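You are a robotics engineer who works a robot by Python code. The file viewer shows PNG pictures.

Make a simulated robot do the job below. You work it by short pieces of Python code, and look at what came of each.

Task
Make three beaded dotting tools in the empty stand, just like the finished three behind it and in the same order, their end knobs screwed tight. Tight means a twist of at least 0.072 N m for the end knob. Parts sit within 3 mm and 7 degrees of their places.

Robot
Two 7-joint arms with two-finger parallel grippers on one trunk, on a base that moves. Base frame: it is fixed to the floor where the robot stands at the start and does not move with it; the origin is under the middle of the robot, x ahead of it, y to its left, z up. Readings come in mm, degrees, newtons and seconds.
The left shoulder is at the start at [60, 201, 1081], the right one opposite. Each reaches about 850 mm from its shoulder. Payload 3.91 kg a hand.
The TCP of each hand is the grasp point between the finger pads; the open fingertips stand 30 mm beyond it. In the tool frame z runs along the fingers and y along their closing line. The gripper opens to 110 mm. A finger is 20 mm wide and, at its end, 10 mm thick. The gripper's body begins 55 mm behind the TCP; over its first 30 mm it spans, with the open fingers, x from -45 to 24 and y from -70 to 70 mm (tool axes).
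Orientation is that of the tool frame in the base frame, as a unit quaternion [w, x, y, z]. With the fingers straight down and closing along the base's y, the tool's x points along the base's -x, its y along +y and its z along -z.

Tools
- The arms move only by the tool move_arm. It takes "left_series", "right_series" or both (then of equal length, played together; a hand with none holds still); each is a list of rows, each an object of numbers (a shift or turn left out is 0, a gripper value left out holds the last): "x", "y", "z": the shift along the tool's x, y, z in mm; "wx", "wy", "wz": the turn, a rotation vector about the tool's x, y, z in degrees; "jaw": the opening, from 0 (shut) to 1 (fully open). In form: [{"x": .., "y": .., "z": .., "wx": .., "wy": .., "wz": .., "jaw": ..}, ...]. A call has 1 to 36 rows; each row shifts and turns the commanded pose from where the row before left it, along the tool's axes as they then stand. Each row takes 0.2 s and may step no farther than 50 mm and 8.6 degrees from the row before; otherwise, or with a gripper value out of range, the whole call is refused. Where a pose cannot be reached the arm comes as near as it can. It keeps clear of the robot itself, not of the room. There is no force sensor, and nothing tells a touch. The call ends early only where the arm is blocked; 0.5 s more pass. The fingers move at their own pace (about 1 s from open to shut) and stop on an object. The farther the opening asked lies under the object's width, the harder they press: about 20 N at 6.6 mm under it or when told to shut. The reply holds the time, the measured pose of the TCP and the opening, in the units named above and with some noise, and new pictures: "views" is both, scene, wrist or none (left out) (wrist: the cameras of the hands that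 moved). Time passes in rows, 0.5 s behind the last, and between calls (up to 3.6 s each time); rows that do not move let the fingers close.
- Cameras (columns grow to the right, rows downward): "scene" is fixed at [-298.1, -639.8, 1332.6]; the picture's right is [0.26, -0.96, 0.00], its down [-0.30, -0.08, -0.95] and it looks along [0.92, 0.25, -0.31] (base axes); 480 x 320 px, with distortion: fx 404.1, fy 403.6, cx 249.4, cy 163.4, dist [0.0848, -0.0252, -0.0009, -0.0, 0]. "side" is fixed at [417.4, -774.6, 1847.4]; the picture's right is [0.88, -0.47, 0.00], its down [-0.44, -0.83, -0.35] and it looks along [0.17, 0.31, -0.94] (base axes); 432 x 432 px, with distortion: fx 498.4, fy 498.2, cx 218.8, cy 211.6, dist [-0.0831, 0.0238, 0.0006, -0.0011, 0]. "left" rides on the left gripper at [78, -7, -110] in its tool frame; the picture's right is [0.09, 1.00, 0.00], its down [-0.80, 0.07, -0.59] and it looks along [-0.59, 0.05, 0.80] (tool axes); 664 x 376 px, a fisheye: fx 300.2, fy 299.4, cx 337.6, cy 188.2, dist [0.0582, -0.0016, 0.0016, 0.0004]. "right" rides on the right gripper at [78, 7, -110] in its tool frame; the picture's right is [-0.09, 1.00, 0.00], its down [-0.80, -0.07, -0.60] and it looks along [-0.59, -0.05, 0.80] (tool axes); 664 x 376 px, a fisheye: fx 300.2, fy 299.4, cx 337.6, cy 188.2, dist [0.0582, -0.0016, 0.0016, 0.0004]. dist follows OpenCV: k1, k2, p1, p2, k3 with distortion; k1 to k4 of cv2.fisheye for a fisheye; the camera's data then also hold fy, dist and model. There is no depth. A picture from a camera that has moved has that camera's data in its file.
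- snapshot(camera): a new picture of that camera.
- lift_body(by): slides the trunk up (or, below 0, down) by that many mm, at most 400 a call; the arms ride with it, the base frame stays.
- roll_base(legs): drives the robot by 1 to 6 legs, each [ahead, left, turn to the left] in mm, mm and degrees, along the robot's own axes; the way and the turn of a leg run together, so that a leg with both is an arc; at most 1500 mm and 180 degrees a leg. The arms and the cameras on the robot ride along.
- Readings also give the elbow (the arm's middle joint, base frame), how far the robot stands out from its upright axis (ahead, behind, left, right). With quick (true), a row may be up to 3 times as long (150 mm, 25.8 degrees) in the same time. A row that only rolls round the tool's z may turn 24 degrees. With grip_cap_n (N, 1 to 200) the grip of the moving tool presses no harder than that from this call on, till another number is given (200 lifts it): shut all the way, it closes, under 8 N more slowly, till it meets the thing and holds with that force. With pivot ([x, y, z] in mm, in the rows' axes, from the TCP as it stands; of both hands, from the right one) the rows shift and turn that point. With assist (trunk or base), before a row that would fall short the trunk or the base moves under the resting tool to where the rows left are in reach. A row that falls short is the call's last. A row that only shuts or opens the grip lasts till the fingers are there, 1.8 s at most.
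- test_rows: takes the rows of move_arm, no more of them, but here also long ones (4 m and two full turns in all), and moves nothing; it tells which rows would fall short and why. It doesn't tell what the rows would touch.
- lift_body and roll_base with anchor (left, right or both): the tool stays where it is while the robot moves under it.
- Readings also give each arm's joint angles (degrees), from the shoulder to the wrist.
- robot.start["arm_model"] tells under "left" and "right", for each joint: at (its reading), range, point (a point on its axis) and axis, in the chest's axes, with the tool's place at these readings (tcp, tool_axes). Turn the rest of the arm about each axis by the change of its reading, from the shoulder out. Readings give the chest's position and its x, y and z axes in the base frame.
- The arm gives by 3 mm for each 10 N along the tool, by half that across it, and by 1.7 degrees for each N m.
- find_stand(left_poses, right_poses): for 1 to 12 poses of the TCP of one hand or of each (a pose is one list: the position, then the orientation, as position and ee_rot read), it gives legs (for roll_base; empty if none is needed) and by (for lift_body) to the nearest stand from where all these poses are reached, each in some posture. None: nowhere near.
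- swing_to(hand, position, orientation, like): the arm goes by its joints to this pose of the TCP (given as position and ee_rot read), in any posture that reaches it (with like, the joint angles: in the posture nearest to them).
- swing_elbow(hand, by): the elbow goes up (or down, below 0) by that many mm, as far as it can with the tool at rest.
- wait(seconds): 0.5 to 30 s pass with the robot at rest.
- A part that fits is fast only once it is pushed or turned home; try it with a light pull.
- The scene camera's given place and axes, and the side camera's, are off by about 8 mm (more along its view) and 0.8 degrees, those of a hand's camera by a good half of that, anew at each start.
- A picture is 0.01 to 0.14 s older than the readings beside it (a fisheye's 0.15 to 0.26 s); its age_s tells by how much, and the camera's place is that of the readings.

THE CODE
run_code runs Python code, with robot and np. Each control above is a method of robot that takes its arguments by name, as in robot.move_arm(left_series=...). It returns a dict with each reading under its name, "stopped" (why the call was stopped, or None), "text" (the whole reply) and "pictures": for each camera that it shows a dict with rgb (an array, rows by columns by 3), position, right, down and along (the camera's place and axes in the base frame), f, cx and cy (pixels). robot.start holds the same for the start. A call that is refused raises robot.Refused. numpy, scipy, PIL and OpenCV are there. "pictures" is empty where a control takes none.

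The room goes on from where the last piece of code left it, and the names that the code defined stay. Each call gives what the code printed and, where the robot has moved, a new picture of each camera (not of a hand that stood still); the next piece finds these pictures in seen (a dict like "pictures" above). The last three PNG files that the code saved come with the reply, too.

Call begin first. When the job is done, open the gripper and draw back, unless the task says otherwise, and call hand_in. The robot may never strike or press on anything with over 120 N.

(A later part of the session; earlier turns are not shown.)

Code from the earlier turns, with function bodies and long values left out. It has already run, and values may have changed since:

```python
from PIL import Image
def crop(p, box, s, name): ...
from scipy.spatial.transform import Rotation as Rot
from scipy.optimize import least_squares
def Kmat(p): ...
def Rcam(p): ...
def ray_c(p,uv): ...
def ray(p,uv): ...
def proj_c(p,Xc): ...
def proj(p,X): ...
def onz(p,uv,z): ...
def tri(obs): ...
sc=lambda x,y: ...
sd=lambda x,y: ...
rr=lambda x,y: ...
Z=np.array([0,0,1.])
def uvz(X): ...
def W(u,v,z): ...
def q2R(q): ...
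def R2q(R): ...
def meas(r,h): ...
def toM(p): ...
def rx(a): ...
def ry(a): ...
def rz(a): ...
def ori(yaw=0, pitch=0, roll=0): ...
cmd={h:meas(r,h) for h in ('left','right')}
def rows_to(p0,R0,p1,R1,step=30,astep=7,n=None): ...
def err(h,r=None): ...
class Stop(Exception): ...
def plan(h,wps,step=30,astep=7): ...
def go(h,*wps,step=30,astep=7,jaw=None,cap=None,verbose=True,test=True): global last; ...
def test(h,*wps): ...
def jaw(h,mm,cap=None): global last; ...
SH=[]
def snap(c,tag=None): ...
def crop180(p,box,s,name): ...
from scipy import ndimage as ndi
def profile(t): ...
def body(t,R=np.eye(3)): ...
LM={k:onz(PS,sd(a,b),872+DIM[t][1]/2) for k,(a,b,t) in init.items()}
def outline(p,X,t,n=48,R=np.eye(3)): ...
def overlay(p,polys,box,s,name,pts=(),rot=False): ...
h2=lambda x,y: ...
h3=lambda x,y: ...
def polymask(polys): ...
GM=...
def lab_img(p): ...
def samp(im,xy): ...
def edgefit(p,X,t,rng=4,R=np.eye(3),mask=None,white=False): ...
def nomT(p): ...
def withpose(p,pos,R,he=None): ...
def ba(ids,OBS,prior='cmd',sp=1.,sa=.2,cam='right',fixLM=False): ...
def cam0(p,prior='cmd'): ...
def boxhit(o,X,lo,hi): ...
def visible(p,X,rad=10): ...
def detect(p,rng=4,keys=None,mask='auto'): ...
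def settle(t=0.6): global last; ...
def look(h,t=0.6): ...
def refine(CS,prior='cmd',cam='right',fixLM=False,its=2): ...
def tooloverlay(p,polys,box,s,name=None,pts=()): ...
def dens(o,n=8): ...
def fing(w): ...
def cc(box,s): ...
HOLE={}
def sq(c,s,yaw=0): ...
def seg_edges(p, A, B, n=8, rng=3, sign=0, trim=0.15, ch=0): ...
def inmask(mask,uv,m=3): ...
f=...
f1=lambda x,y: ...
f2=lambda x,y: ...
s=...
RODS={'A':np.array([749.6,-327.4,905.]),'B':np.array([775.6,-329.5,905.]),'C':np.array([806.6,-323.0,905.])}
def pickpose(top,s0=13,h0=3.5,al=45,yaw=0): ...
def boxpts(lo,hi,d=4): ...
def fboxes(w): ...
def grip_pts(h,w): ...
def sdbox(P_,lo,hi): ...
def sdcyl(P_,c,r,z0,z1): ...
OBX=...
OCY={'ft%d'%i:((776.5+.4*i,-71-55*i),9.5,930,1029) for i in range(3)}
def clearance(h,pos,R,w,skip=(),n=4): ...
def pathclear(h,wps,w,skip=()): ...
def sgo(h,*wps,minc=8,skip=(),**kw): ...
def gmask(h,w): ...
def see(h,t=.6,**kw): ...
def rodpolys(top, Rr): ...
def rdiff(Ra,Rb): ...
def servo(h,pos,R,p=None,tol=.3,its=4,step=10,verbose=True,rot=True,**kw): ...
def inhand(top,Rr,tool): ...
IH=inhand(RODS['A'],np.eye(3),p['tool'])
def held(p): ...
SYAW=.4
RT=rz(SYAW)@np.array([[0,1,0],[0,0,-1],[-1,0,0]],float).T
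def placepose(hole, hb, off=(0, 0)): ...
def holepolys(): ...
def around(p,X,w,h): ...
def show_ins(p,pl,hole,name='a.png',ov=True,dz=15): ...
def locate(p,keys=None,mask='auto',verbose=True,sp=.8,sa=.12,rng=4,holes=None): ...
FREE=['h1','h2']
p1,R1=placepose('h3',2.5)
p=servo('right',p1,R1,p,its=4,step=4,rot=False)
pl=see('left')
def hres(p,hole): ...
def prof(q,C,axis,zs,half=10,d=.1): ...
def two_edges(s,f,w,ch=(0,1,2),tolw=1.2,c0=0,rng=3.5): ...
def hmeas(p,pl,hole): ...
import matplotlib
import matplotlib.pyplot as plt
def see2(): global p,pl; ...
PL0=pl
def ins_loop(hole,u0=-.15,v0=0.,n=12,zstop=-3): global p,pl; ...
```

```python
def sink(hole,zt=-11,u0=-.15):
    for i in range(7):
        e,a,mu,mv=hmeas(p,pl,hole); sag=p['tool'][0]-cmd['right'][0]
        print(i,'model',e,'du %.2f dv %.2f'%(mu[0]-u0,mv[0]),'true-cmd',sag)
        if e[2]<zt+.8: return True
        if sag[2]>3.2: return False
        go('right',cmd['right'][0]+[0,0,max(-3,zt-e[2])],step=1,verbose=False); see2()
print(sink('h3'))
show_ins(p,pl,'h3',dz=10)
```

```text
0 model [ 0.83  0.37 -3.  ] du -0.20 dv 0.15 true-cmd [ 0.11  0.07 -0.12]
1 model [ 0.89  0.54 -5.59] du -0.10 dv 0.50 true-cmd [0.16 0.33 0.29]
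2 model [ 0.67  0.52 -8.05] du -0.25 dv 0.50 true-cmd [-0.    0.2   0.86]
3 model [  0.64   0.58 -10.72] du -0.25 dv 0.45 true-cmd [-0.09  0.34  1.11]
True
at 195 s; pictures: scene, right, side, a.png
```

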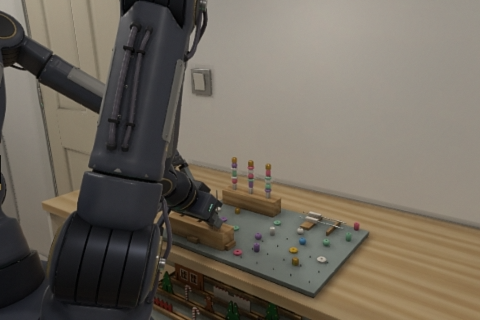

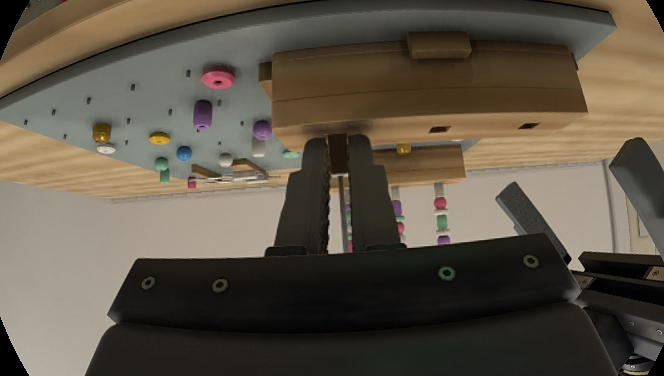

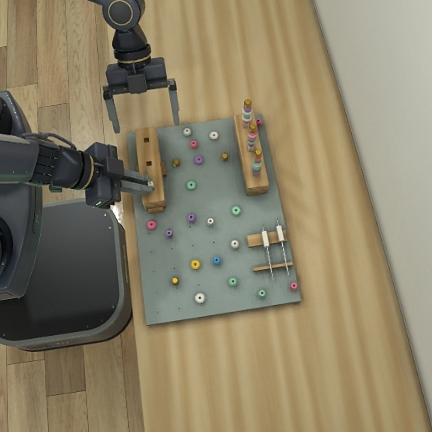

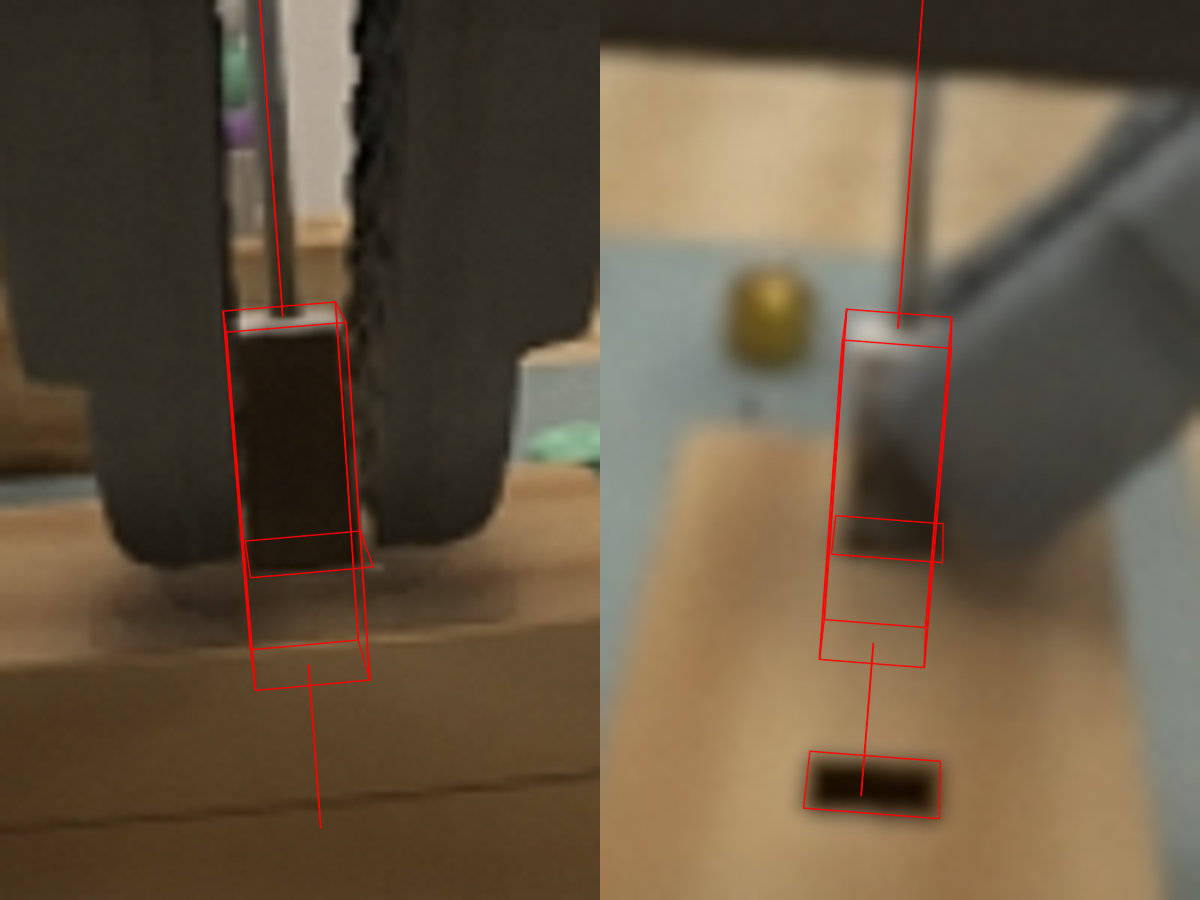

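```python
print(jaw('right',22)); see2()
def stpolys(hole,zt=951.7): return rodpolys(np.r_[HOLE[hole][:2],zt],RT)
im1=overlay(p,[proj(p,o) for o in stpolys('h3')],around(p,HOLE['h3']+[0,0,30],80,150),6,None,rot=True)
go('right',cmd['right'][0]+[-25,0,25],step=10); see2()
im2=overlay(p,[proj(p,o) for o in stpolys('h3')],around(p,HOLE['h3']+[0,0,40],80,180),5,None,rot=True)
im3=overlay(pl,[proj(pl,o) for o in stpolys('h3')],around(pl,HOLE['h3']+[0,0,20],50,90),10,None,rot=True)
Image.fromarray(np.hstack([im1,im2,im3])).save('a.png')
```

```text
22.4
right at [ 518.46 -182.84  989.35] err [-1.01  1.4  -0.35] [-0.11  0.31  0.01] w 22.4 J [-46.1, 24.7, -8.2, 140.3, -108.7, 38.9, 135.0] chestz 1080.7
at 199 s; pictures: scene, right, side, a.png
```

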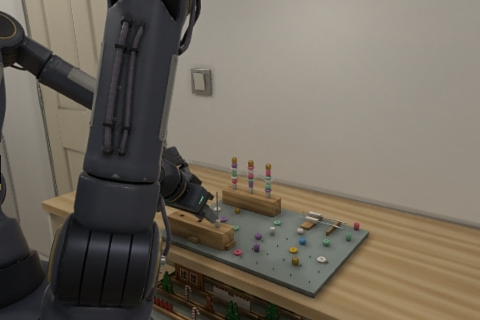

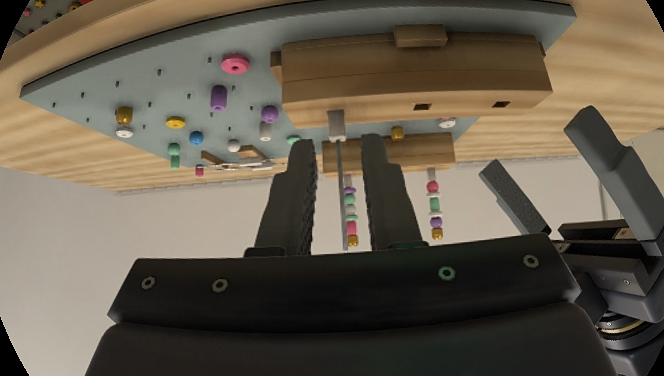

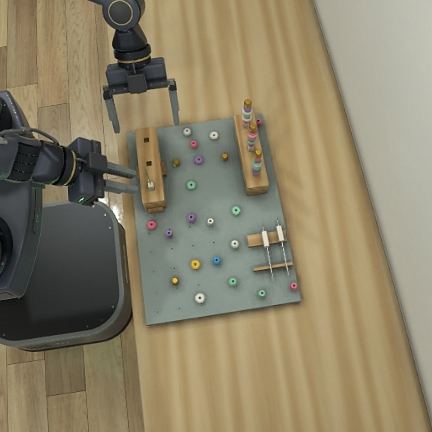

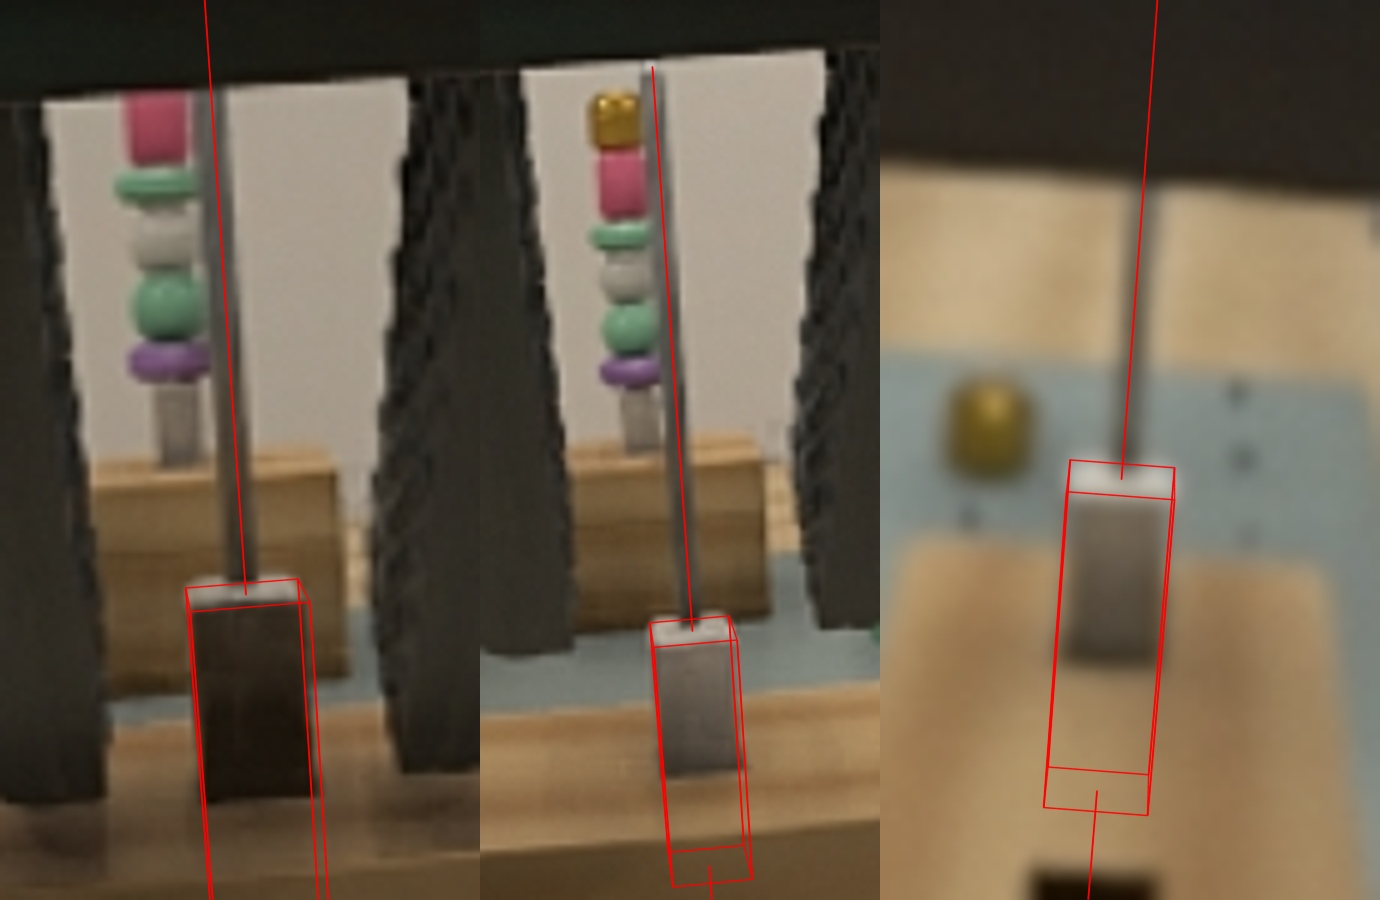

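```python
OCY['r3']=(HOLE['h3'][:2],7,930,1022)
sgo('left',([574,10,985],ori(-90,35)),verbose=False)
def fetch_rod(k):
    global p,IH
    p_,R_=pickpose(RODS[k],s0=11)
    print(clearance('right',p_,R_,15))
    c=cmd['right'][0]
    sgo('right',[c[0],c[1],1075],([650,-300,1075],ori(-40,0)),([RODS[k][0],-350,1030],ori(-85,-35)),(p_+[0,0,30],R_),jaw=15,minc=3)
    p=see('right')
    p=servo('right',p_+[0,0,12],R_,p,its=1)
    p=servo('right',p_+[0,0,0.5],R_,p,step=4,its=3,tol=.6,rot=False)
    overlay(p,[proj(p,o) for o in rodpolys(RODS[k],np.eye(3))],(270,70,410,230),6,'a.png')
fetch_rod('B')
```

```text
[(2.9, 'finger', 'rack1'), (3.0, 'finger', 'rodB'), (6.5, 'finger', 'shaftB'), (7.5, 'finger', 'rodC')]
right at [ 775.6  -339.71  959.71] err [-2.64 -0.93  0.09] [-0.    0.24  0.31] w 15.1 J [14.0, 60.0, -3.7, 45.5, 27.3, 83.0, 68.5] chestz 1080.1
loc 106 9 0 d [ 0.77  0.64  0.31  0.02  0.05 -0.  ] rms 0.22
  moved [  1.99   0.55 -18.5 ] -> res [1.77 1.54 0.28] [-0.18 -0.28 -0.09] nlm (8, 0) meas-true [-0.33  0.36  0.41]
  moved [ -1.77  -1.54 -11.78] -> res [0.55 0.91 0.04] [-0.16 -0.24 -0.09] nlm (8, 0) meas-true [-0.73  0.2  -0.36]
  moved [-0.55 -0.91 -0.04] -> res [ 0.04 -0.5   0.21] [-0.16 -0.26 -0.09] nlm (8, 0) meas-true [-1.02  0.26  0.38]
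  moved [-0.04  0.5  -0.21] -> res [ 0.33  0.12 -0.63] [-0.16 -0.28 -0.1 ] nlm (8, 0) meas-true [-0.74 -0.15  0.32]
at 212 s; pictures: scene, right, left, side, a.png
```

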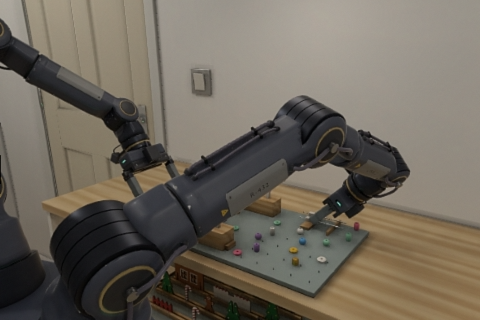

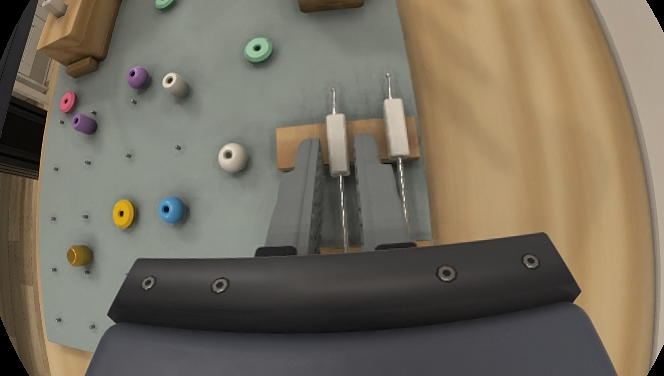

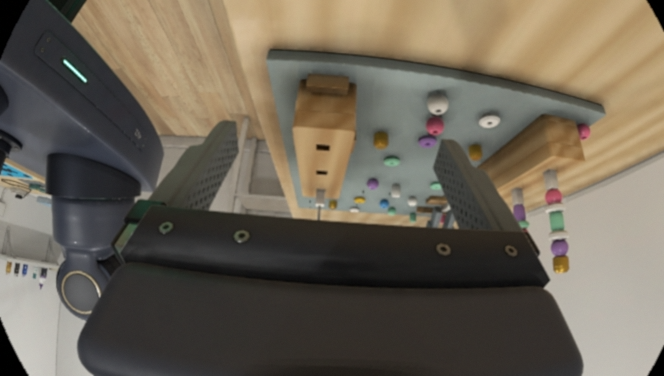

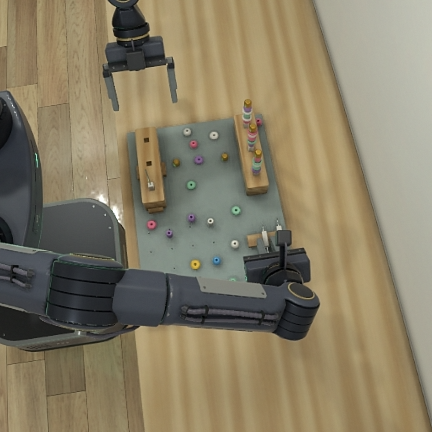

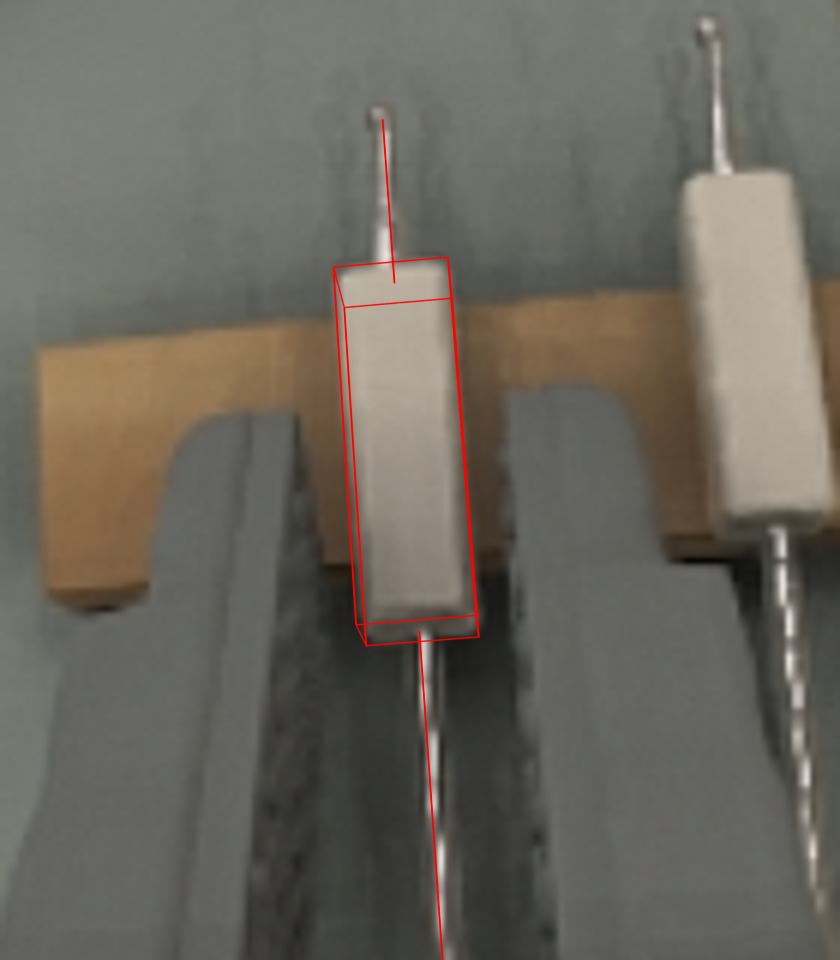

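```python
def carry_rod(k,hole):
    global p,pl,PL0,IH,FREE,U0
    pl=see('left'); PL0=pl
    hm=two_edges(*prof(pl,HOLE[hole],[1,0,0],[-.2,0,.2]),10.2,ch=(0,)); U0=hm[0]; print('hole in left',hm)
    w=jaw('right',0,cap=15); print('w',w); assert 8.3<w<10.3
    p=see('right')
    IH=inhand(RODS[k],np.eye(3),p['tool']); IH[0][1]=0
    a=np.array([0,1.,0]); d=IH[1][:,1].copy(); d[1]=0; d/=np.linalg.norm(d); IH=(IH[0],np.array([a,d,np.cross(a,d)]).T); print(IH)
    OBX.pop('rod'+k);OBX.pop('shaft'+k)
    go('right',cmd['right'][0]+[0,0,25],step=6,verbose=False)
    p1,R1=placepose(hole,30)
    c=cmd['right'][0]
    sgo('right',([c[0]-20,c[1],1060],cmd['right'][1]),([650,-300,1085],ori(-40,0)),(p1+[0,0,80],R1),(p1,R1),step=25,astep=6)
    p=see('right'); p=servo('right',p1,R1,p,its=1); see2()
    show_ins(p,pl,hole,dz=25)
    FREE.remove(hole)
carry_rod('B','h2')
```

```text
loc 111 11 1 d [-0.85  0.12 -0.    0.05  0.04  0.1 ] rms 0.32
hole in left (-0.0, 9.6, 18.7)
w 9.5
loc 112 8 0 d [-0.46 -0.01 -0.32  0.05  0.04  0.07] rms 0.37
(array([-10.49,   0.  ,  24.59]), array([[ 0.  ,  0.71,  0.71],
       [ 1.  ,  0.  ,  0.  ],
       [ 0.  ,  0.71, -0.71]]))
right at [ 542.35 -128.23 1006.77] err [-0.06 -1.04  0.53] [-0.29  0.34  0.42] w 9.5 J [-54.4, 29.0, -11.8, 129.7, -94.0, 36.4, 123.1] chestz 1080.4
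loc 113 11 2 d [ 0.11 -0.33  0.57  0.18 -0.08  0.05] rms 0.23
  moved [-0.05  1.38 -1.1 ] -> res [ 0.03  1.28 -0.  ] [ 0.22 -0.19 -0.01] nlm (11, 2) meas-true [ 0.1   0.72 -0.07]
at 227 s; pictures: scene, right, side, a.png
```

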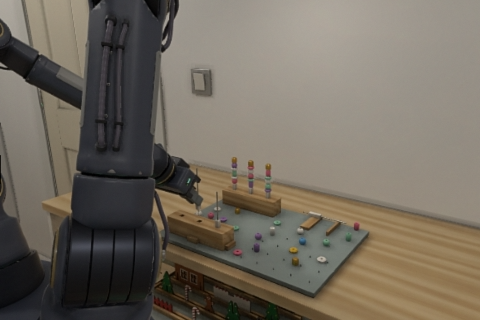

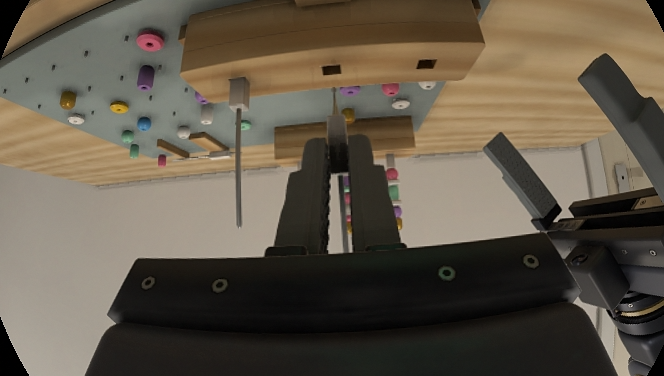

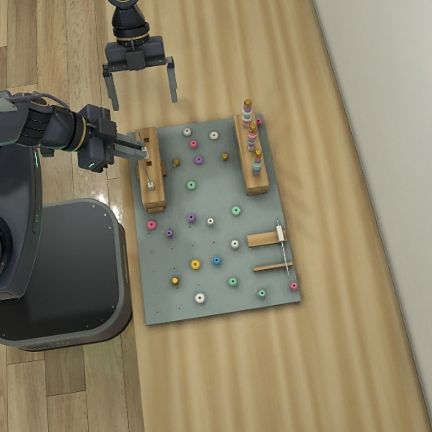

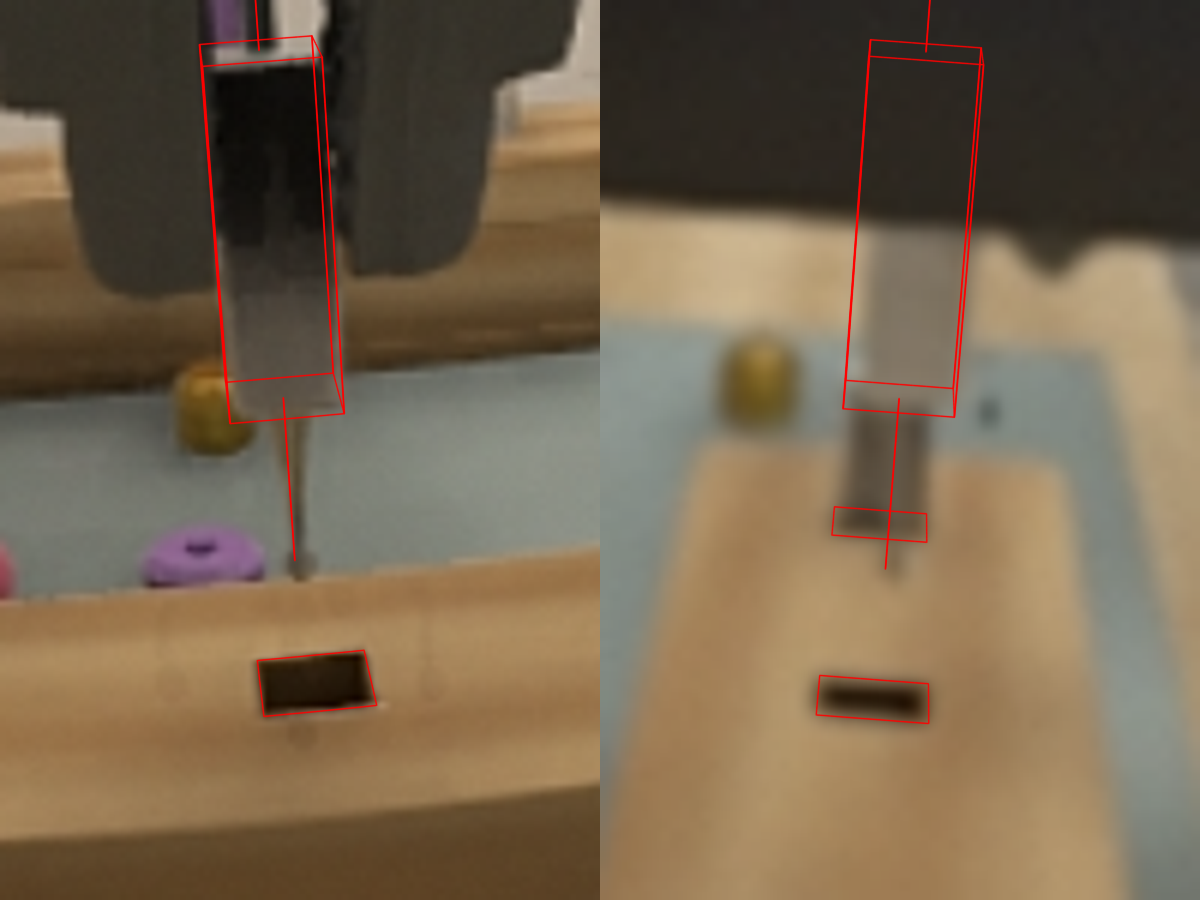

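```python
def insert_rod(hole):
    global p,pl,U0
    hm=two_edges(*prof(pl,HOLE[hole],[1,0,0],[-.2,0,.2]),10.2,ch=(0,)); U0=hm[0]; print('hole in left',hm)
    p1,R1=placepose(hole,10,(.7,0)); p=servo('right',p1,R1,p,its=1,step=6,rot=False)
    p1,R1=placepose(hole,3,(.7,0)); p=servo('right',p1,R1,p,its=1,step=3,rot=False); see2()
    ok=ins_loop(hole,U0,0.1,n=9,zstop=-1.8)
    show_ins(p,pl,hole,dz=10); return ok
print(insert_rod('h2'))
```

```text
hole in left (0.25, 10.1, 19.1)
  moved [  0.82  -1.02 -19.93] -> res [ 0.62  0.33 -1.15] [-0.    0.08 -0.16] nlm (8, 1) meas-true [0.02 1.24 0.27]
  moved [-0.62 -0.33 -5.85] -> res [-0.71 -0.44  0.11] [ 0.08  0.08 -0.08] nlm (9, 1) meas-true [-0.17  0.31 -0.99]
0 model [0.41 0.08 2.86] du -1.10 dv -0.25 (8.9, 8.6) (9.5, 22.0) true-cmd [ 0.19 -0.1  -0.29]
1 model [0.66 0.33 2.66] du -0.70 dv -0.05 (8.7, 8.9) (9.5, 20.6) true-cmd [-0.29  0.01  0.36]
2 model [1.98 0.11 1.67] du 0.40 dv -0.15 (8.7, 8.5) (9.5, 16.8) true-cmd [0.63 0.01 0.15]
3 model [ 1.13 -0.61  1.69] du -0.65 dv -1.00 (9.0, 8.1) (9.4, 16.3) true-cmd [-0.12 -0.92  0.3 ]
4 model [1.54 1.3  1.4 ] du 0.15 dv 0.85 (9.2, 7.8) (9.7, 18.1) true-cmd [-0.07  0.3   0.31]
5 model [ 1.37 -0.36  2.16] du -0.55 dv -0.65 (9.0, 7.4) (9.5, 19.3) true-cmd [-0.16 -0.81  1.16]
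6 model [1.7  0.76 1.45] du 0.30 dv 0.50 (8.7, 8.8) (9.6, 19.7) true-cmd [-0.29 -0.04  0.88]
7 model [2.44 0.17 1.52] du 0.55 dv -0.10 (9.0, 9.3) (9.6, 18.7) true-cmd [ 0.67 -0.28  1.08]
8 model [2.19 0.07 1.01] du 0.30 dv -0.05 (9.1, 7.8) (9.7, 15.8) true-cmd [ 0.89 -0.33  0.78]
False
at 245 s; pictures: scene, right, side, a.png
```

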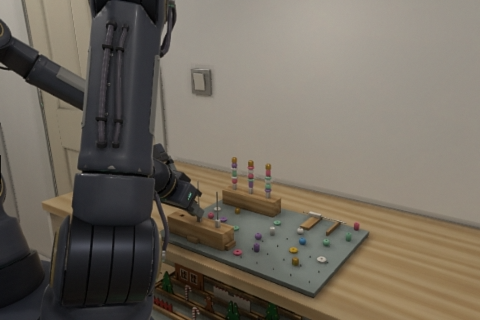

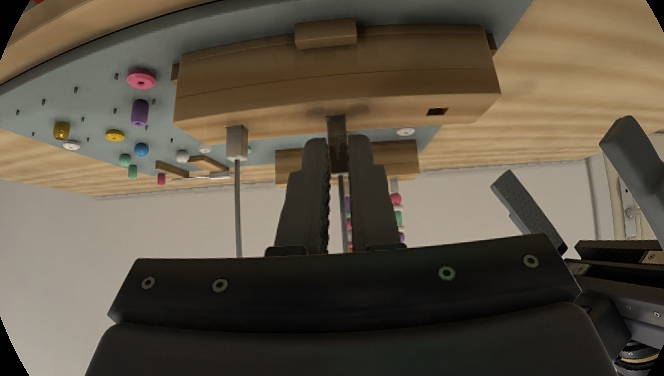

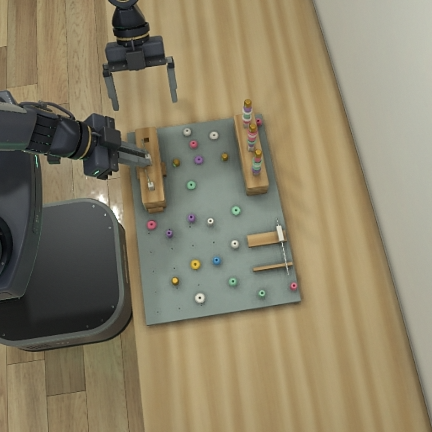

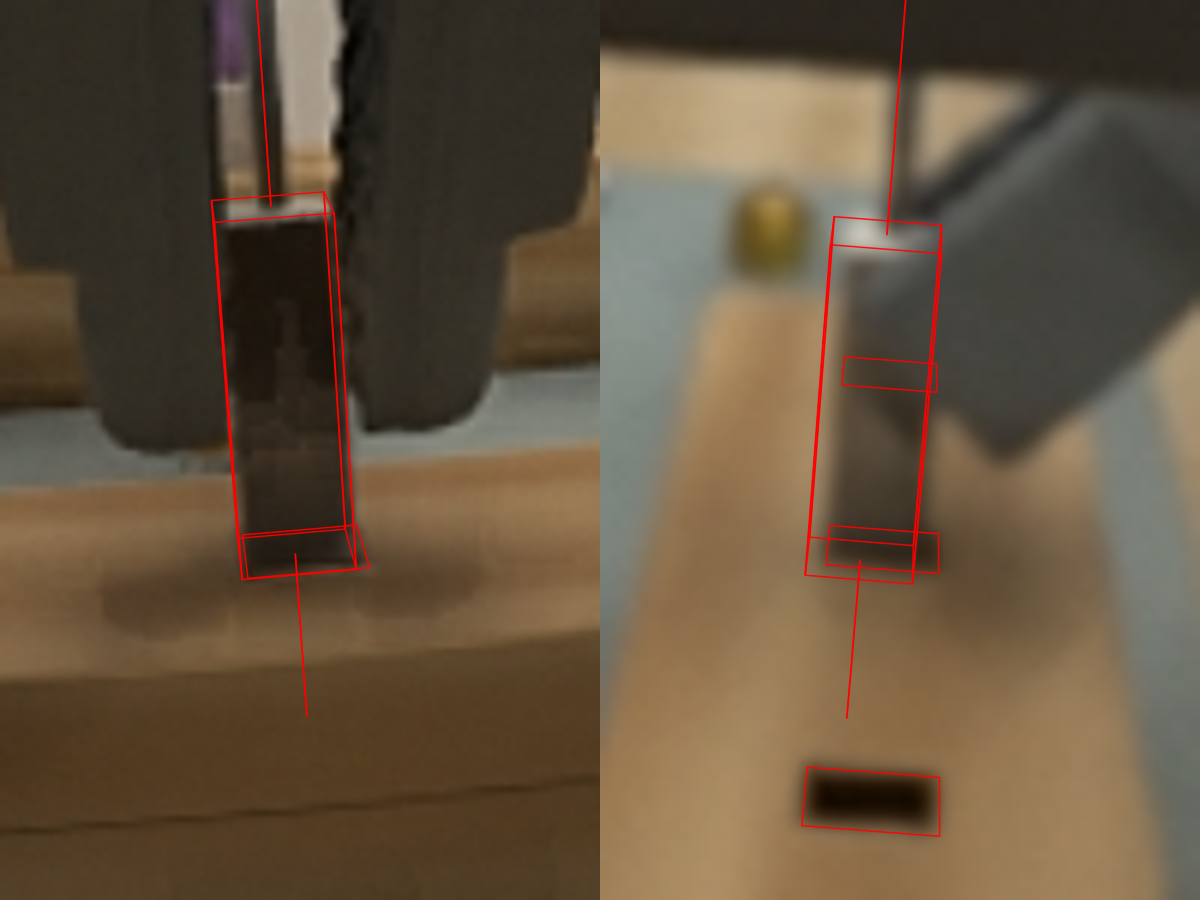

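```python
ok=ins_loop('h2',U0,0.1,n=7,zstop=-1.8); print(ok)
if ok: print(sink('h2',u0=U0))
show_ins(p,pl,'h2',dz=10)
```

```text
0 model [ 2.1   0.72 -1.03] du 0.35 dv 0.40 (10.0, 8.4) (9.6, 16.7) true-cmd [0.84 0.2  0.67]
1 model [ 1.91  0.13 -1.71] du 0.20 dv 0.15 (8.7, 7.3) (10.3, 18.0) true-cmd [ 0.96 -0.09  0.04]
2 model [ 0.97  0.54 -1.94] du -0.50 dv 0.20 (9.5, 7.9) (9.6, 19.4) true-cmd [-0.03  0.36  1.22]
True
0 model [ 0.97  0.54 -1.94] du -0.50 dv 0.30 true-cmd [-0.03  0.36  1.22]
1 model [ 0.78  0.26 -5.  ] du -0.90 dv 0.20 true-cmd [-0.13  0.09  1.21]
2 model [ 1.16  0.57 -7.77] du -0.40 dv 0.45 true-cmd [0.3  0.38 1.47]
3 model [  0.74   0.53 -12.25] du -0.90 dv 0.25 true-cmd [-0.19  0.47 -0.06]
True
at 253 s; pictures: scene, right, side, a.png
```

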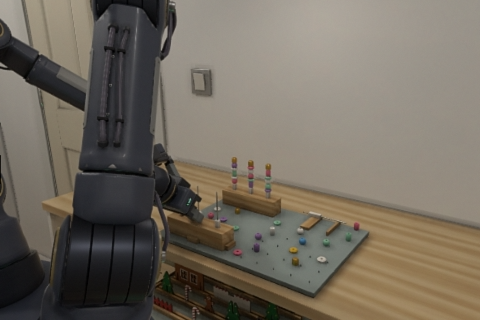

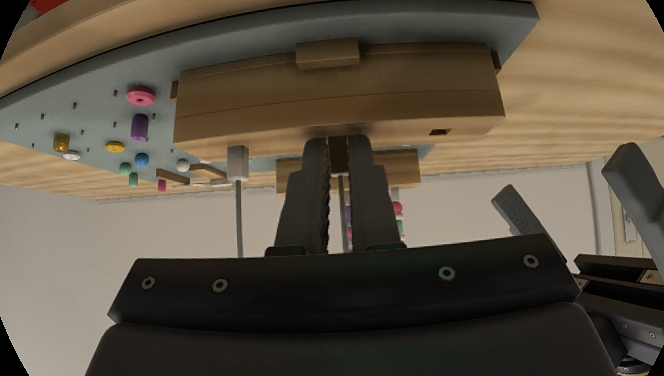

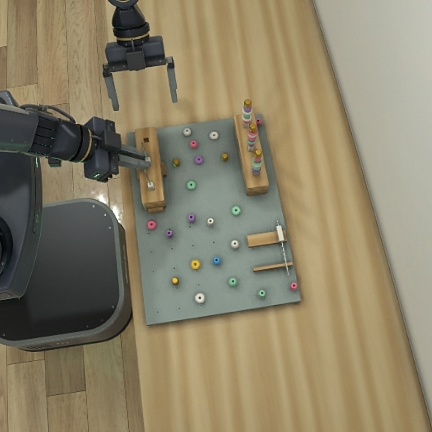

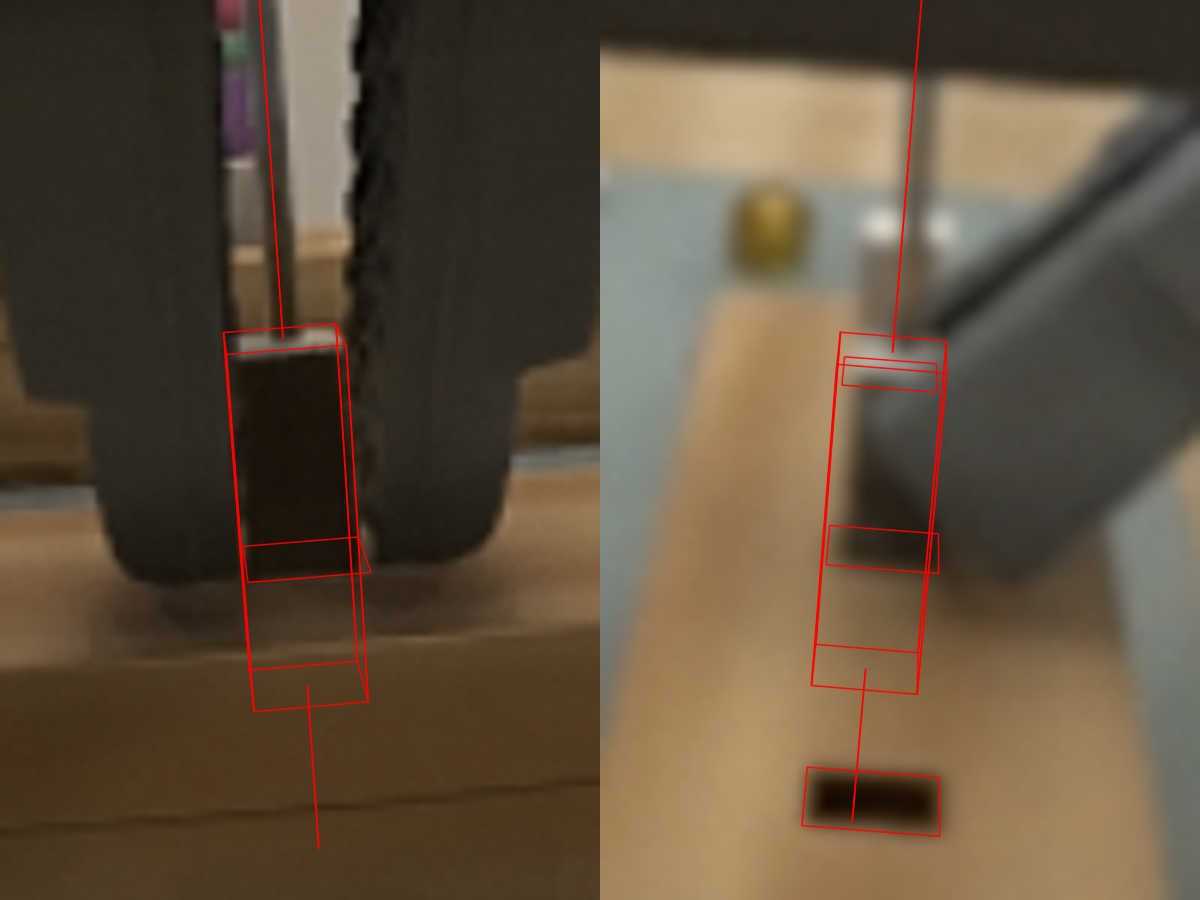

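```python
def release_rod(hole):
    print(jaw('right',22))
    go('right',cmd['right'][0]+[-25,0,25],step=10,verbose=False); see2()
    im2=overlay(p,[proj(p,o) for o in stpolys(hole)],around(p,HOLE[hole]+[0,0,40],80,180),5,None,rot=True)
    im3=overlay(pl,[proj(pl,o) for o in stpolys(hole)],around(pl,HOLE[hole]+[0,0,20],50,90),10,None,rot=True)
    Image.fromarray(np.hstack([im2,im3])).save('b.png')
    OCY['r'+hole[1]]=(HOLE[hole][:2],7,930,1022)
release_rod('h2')
sgo('left',([574,65,985],ori(-90,35)),verbose=False)
fetch_rod('C')
```

```text
22.4
[(1.4, 'finger', 'rack1'), (3.0, 'finger', 'rodC'), (6.5, 'finger', 'shaftC'), (8.4, 'finger', 'mat')]
right at [ 806.6  -333.21  959.71] err [-0.08  1.76 -1.31] [-0.06 -0.03  0.3 ] w 15.2 J [13.6, 68.4, -1.5, 29.5, 25.4, 88.7, 73.6] chestz 1081.4
loc 151 8 0 d [ 0.75 -0.49  0.22  0.02  0.14  0.03] rms 0.16
  moved [ -0.8  -1.2 -17. ] -> res [-0.86 -1.05  0.9 ] [-0.06  0.21 -0.16] nlm (8, 0) meas-true [-0.57 -0.86 -0.42]
  moved [  0.86   1.05 -12.4 ] -> res [ 0.69  1.28 -0.28] [-0.12  0.17 -0.1 ] nlm (9, 0) meas-true [-0.71  0.92 -0.24]
  moved [-0.69 -1.28  0.28] -> res [-0.17  0.76 -0.28] [-0.11  0.17 -0.11] nlm (9, 0) meas-true [-0.24  0.13 -0.53]
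  moved [ 0.17 -0.76  0.28] -> res [ 0.32 -0.05  0.03] [-0.09  0.14 -0.13] nlm (9, 0) meas-true [-1.06  0.08 -0.05]
at 268 s; pictures: scene, right, left, side, b.png, a.png
```

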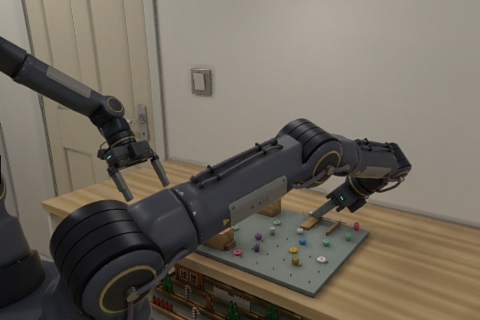

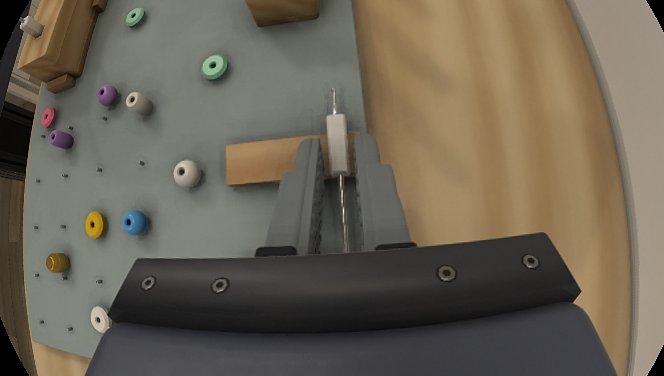

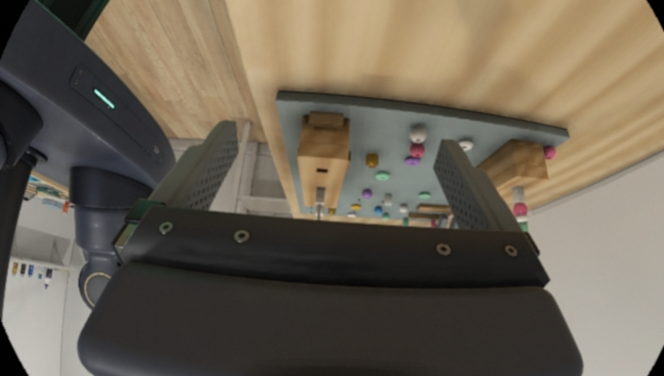

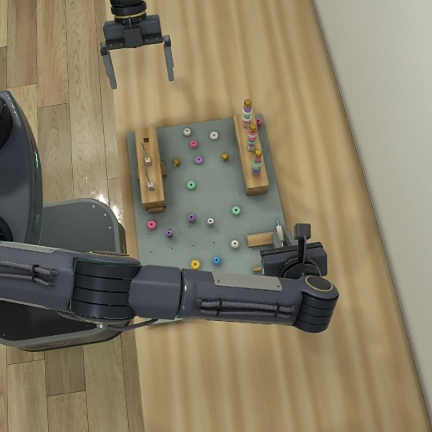

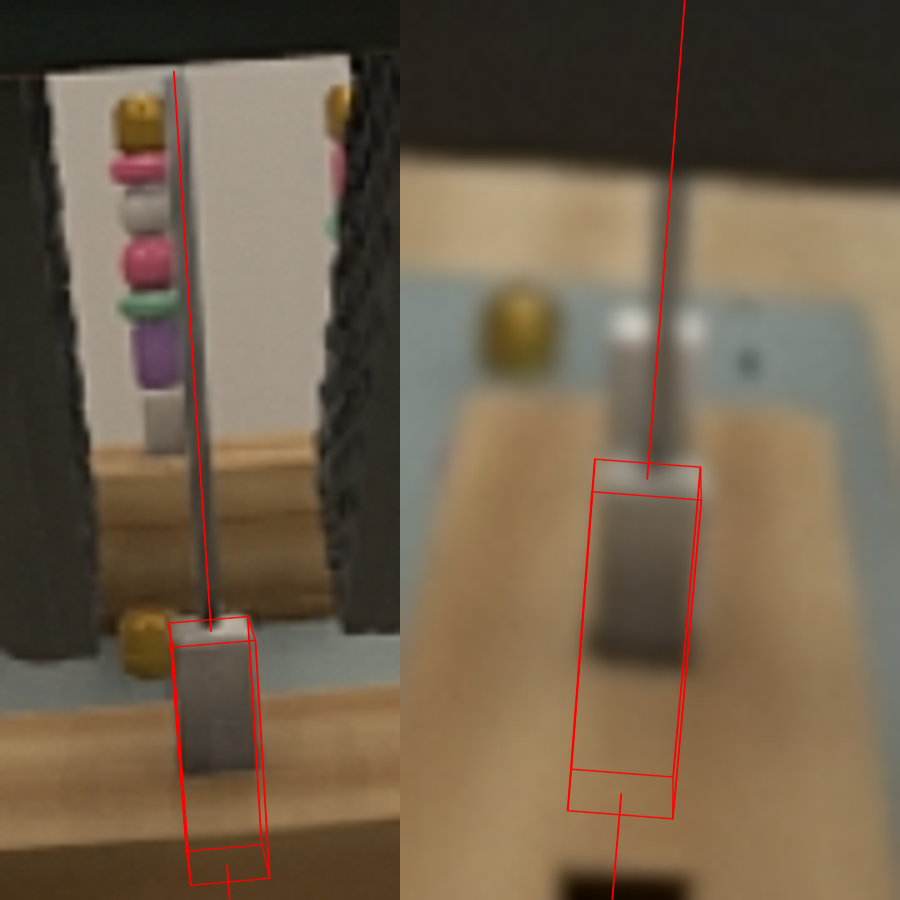

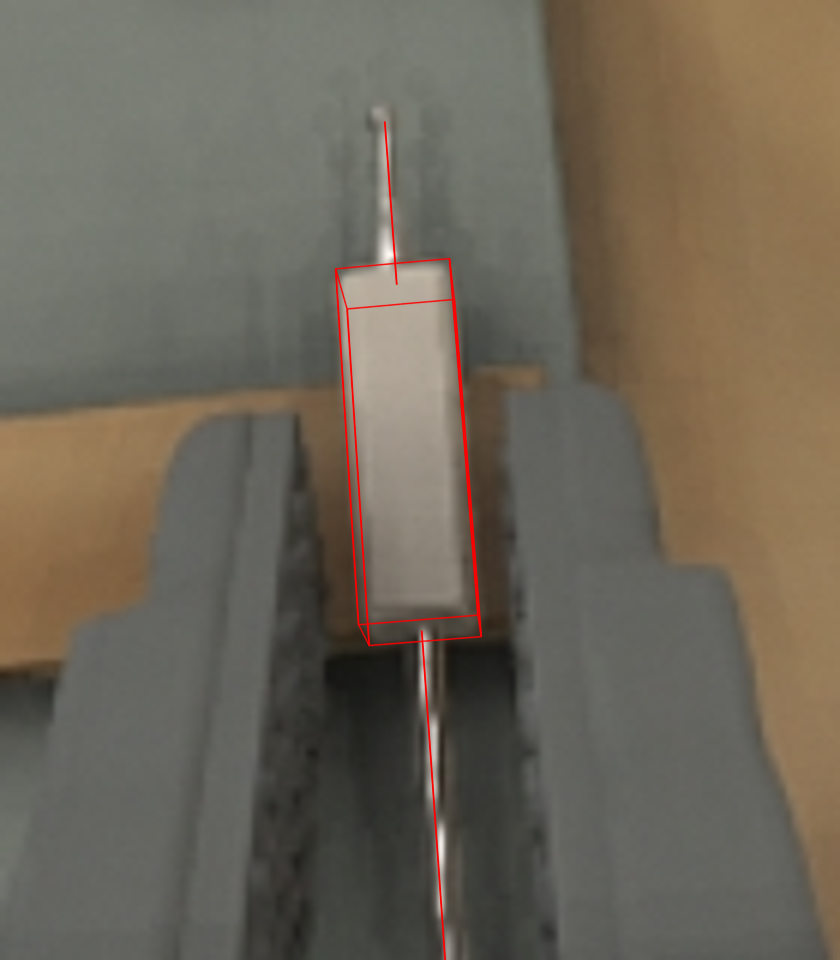

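```python
import inspect
def carry_rod(k,hole):
    global p,pl,PL0,IH,FREE,U0
    pl=see('left'); PL0=pl
    w=jaw('right',0,cap=15); print('w',w); assert 8.3<w<10.3
    p=see('right')
    IH=inhand(RODS[k],np.eye(3),p['tool']); IH[0][1]=0
    a=np.array([0,1.,0]); d=IH[1][:,1].copy(); d[1]=0; d/=np.linalg.norm(d); IH=(IH[0],np.array([a,d,np.cross(a,d)]).T); print(IH)
    OBX.pop('rod'+k);OBX.pop('shaft'+k)
    go('right',cmd['right'][0]+[-3,0,25],step=6,verbose=False)
    p1,R1=placepose(hole,30)
    c=cmd['right'][0]
    sgo('right',([c[0]-30,c[1],1060],cmd['right'][1]),([650,-300,1110],ori(-40,0)),(p1+[0,0,105],R1),(p1,R1),step=25,astep=6)
    p=see('right'); p=servo('right',p1,R1,p,its=1); see2()
    show_ins(p,pl,hole,dz=25)
    FREE.remove(hole)
carry_rod('C','h1')
```

```text
loc 156 9 0 d [-0.61 -0.74  0.34  0.02  0.02  0.06] rms 0.17
w 9.1
loc 157 9 0 d [ 1.09 -0.01  0.16 -0.01  0.07 -0.01] rms 0.36
(array([-10.91,   0.  ,  25.32]), array([[ 0.  ,  0.71,  0.7 ],
       [ 1.  ,  0.  ,  0.  ],
       [ 0.  ,  0.7 , -0.71]]))
right at [ 541.13  -73.16 1006.93] err [ 0.27  1.52 -1.93] [-0.1   0.39  0.11] w 9.1 J [-57.8, 35.9, -7.8, 122.3, -86.7, 40.4, 122.2] chestz 1080.2
loc 158 10 1 d [-0.15 -1.24  1.06  0.19  0.17  0.09] rms 0.29
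  moved [-0.17 -0.73  0.97] -> res [-0.06  0.77  0.7 ] [-0.22 -0.15  0.15] nlm (10, 1) meas-true [ 0.72 -0.06  0.26]
at 283 s; pictures: scene, right, side, a.png
```

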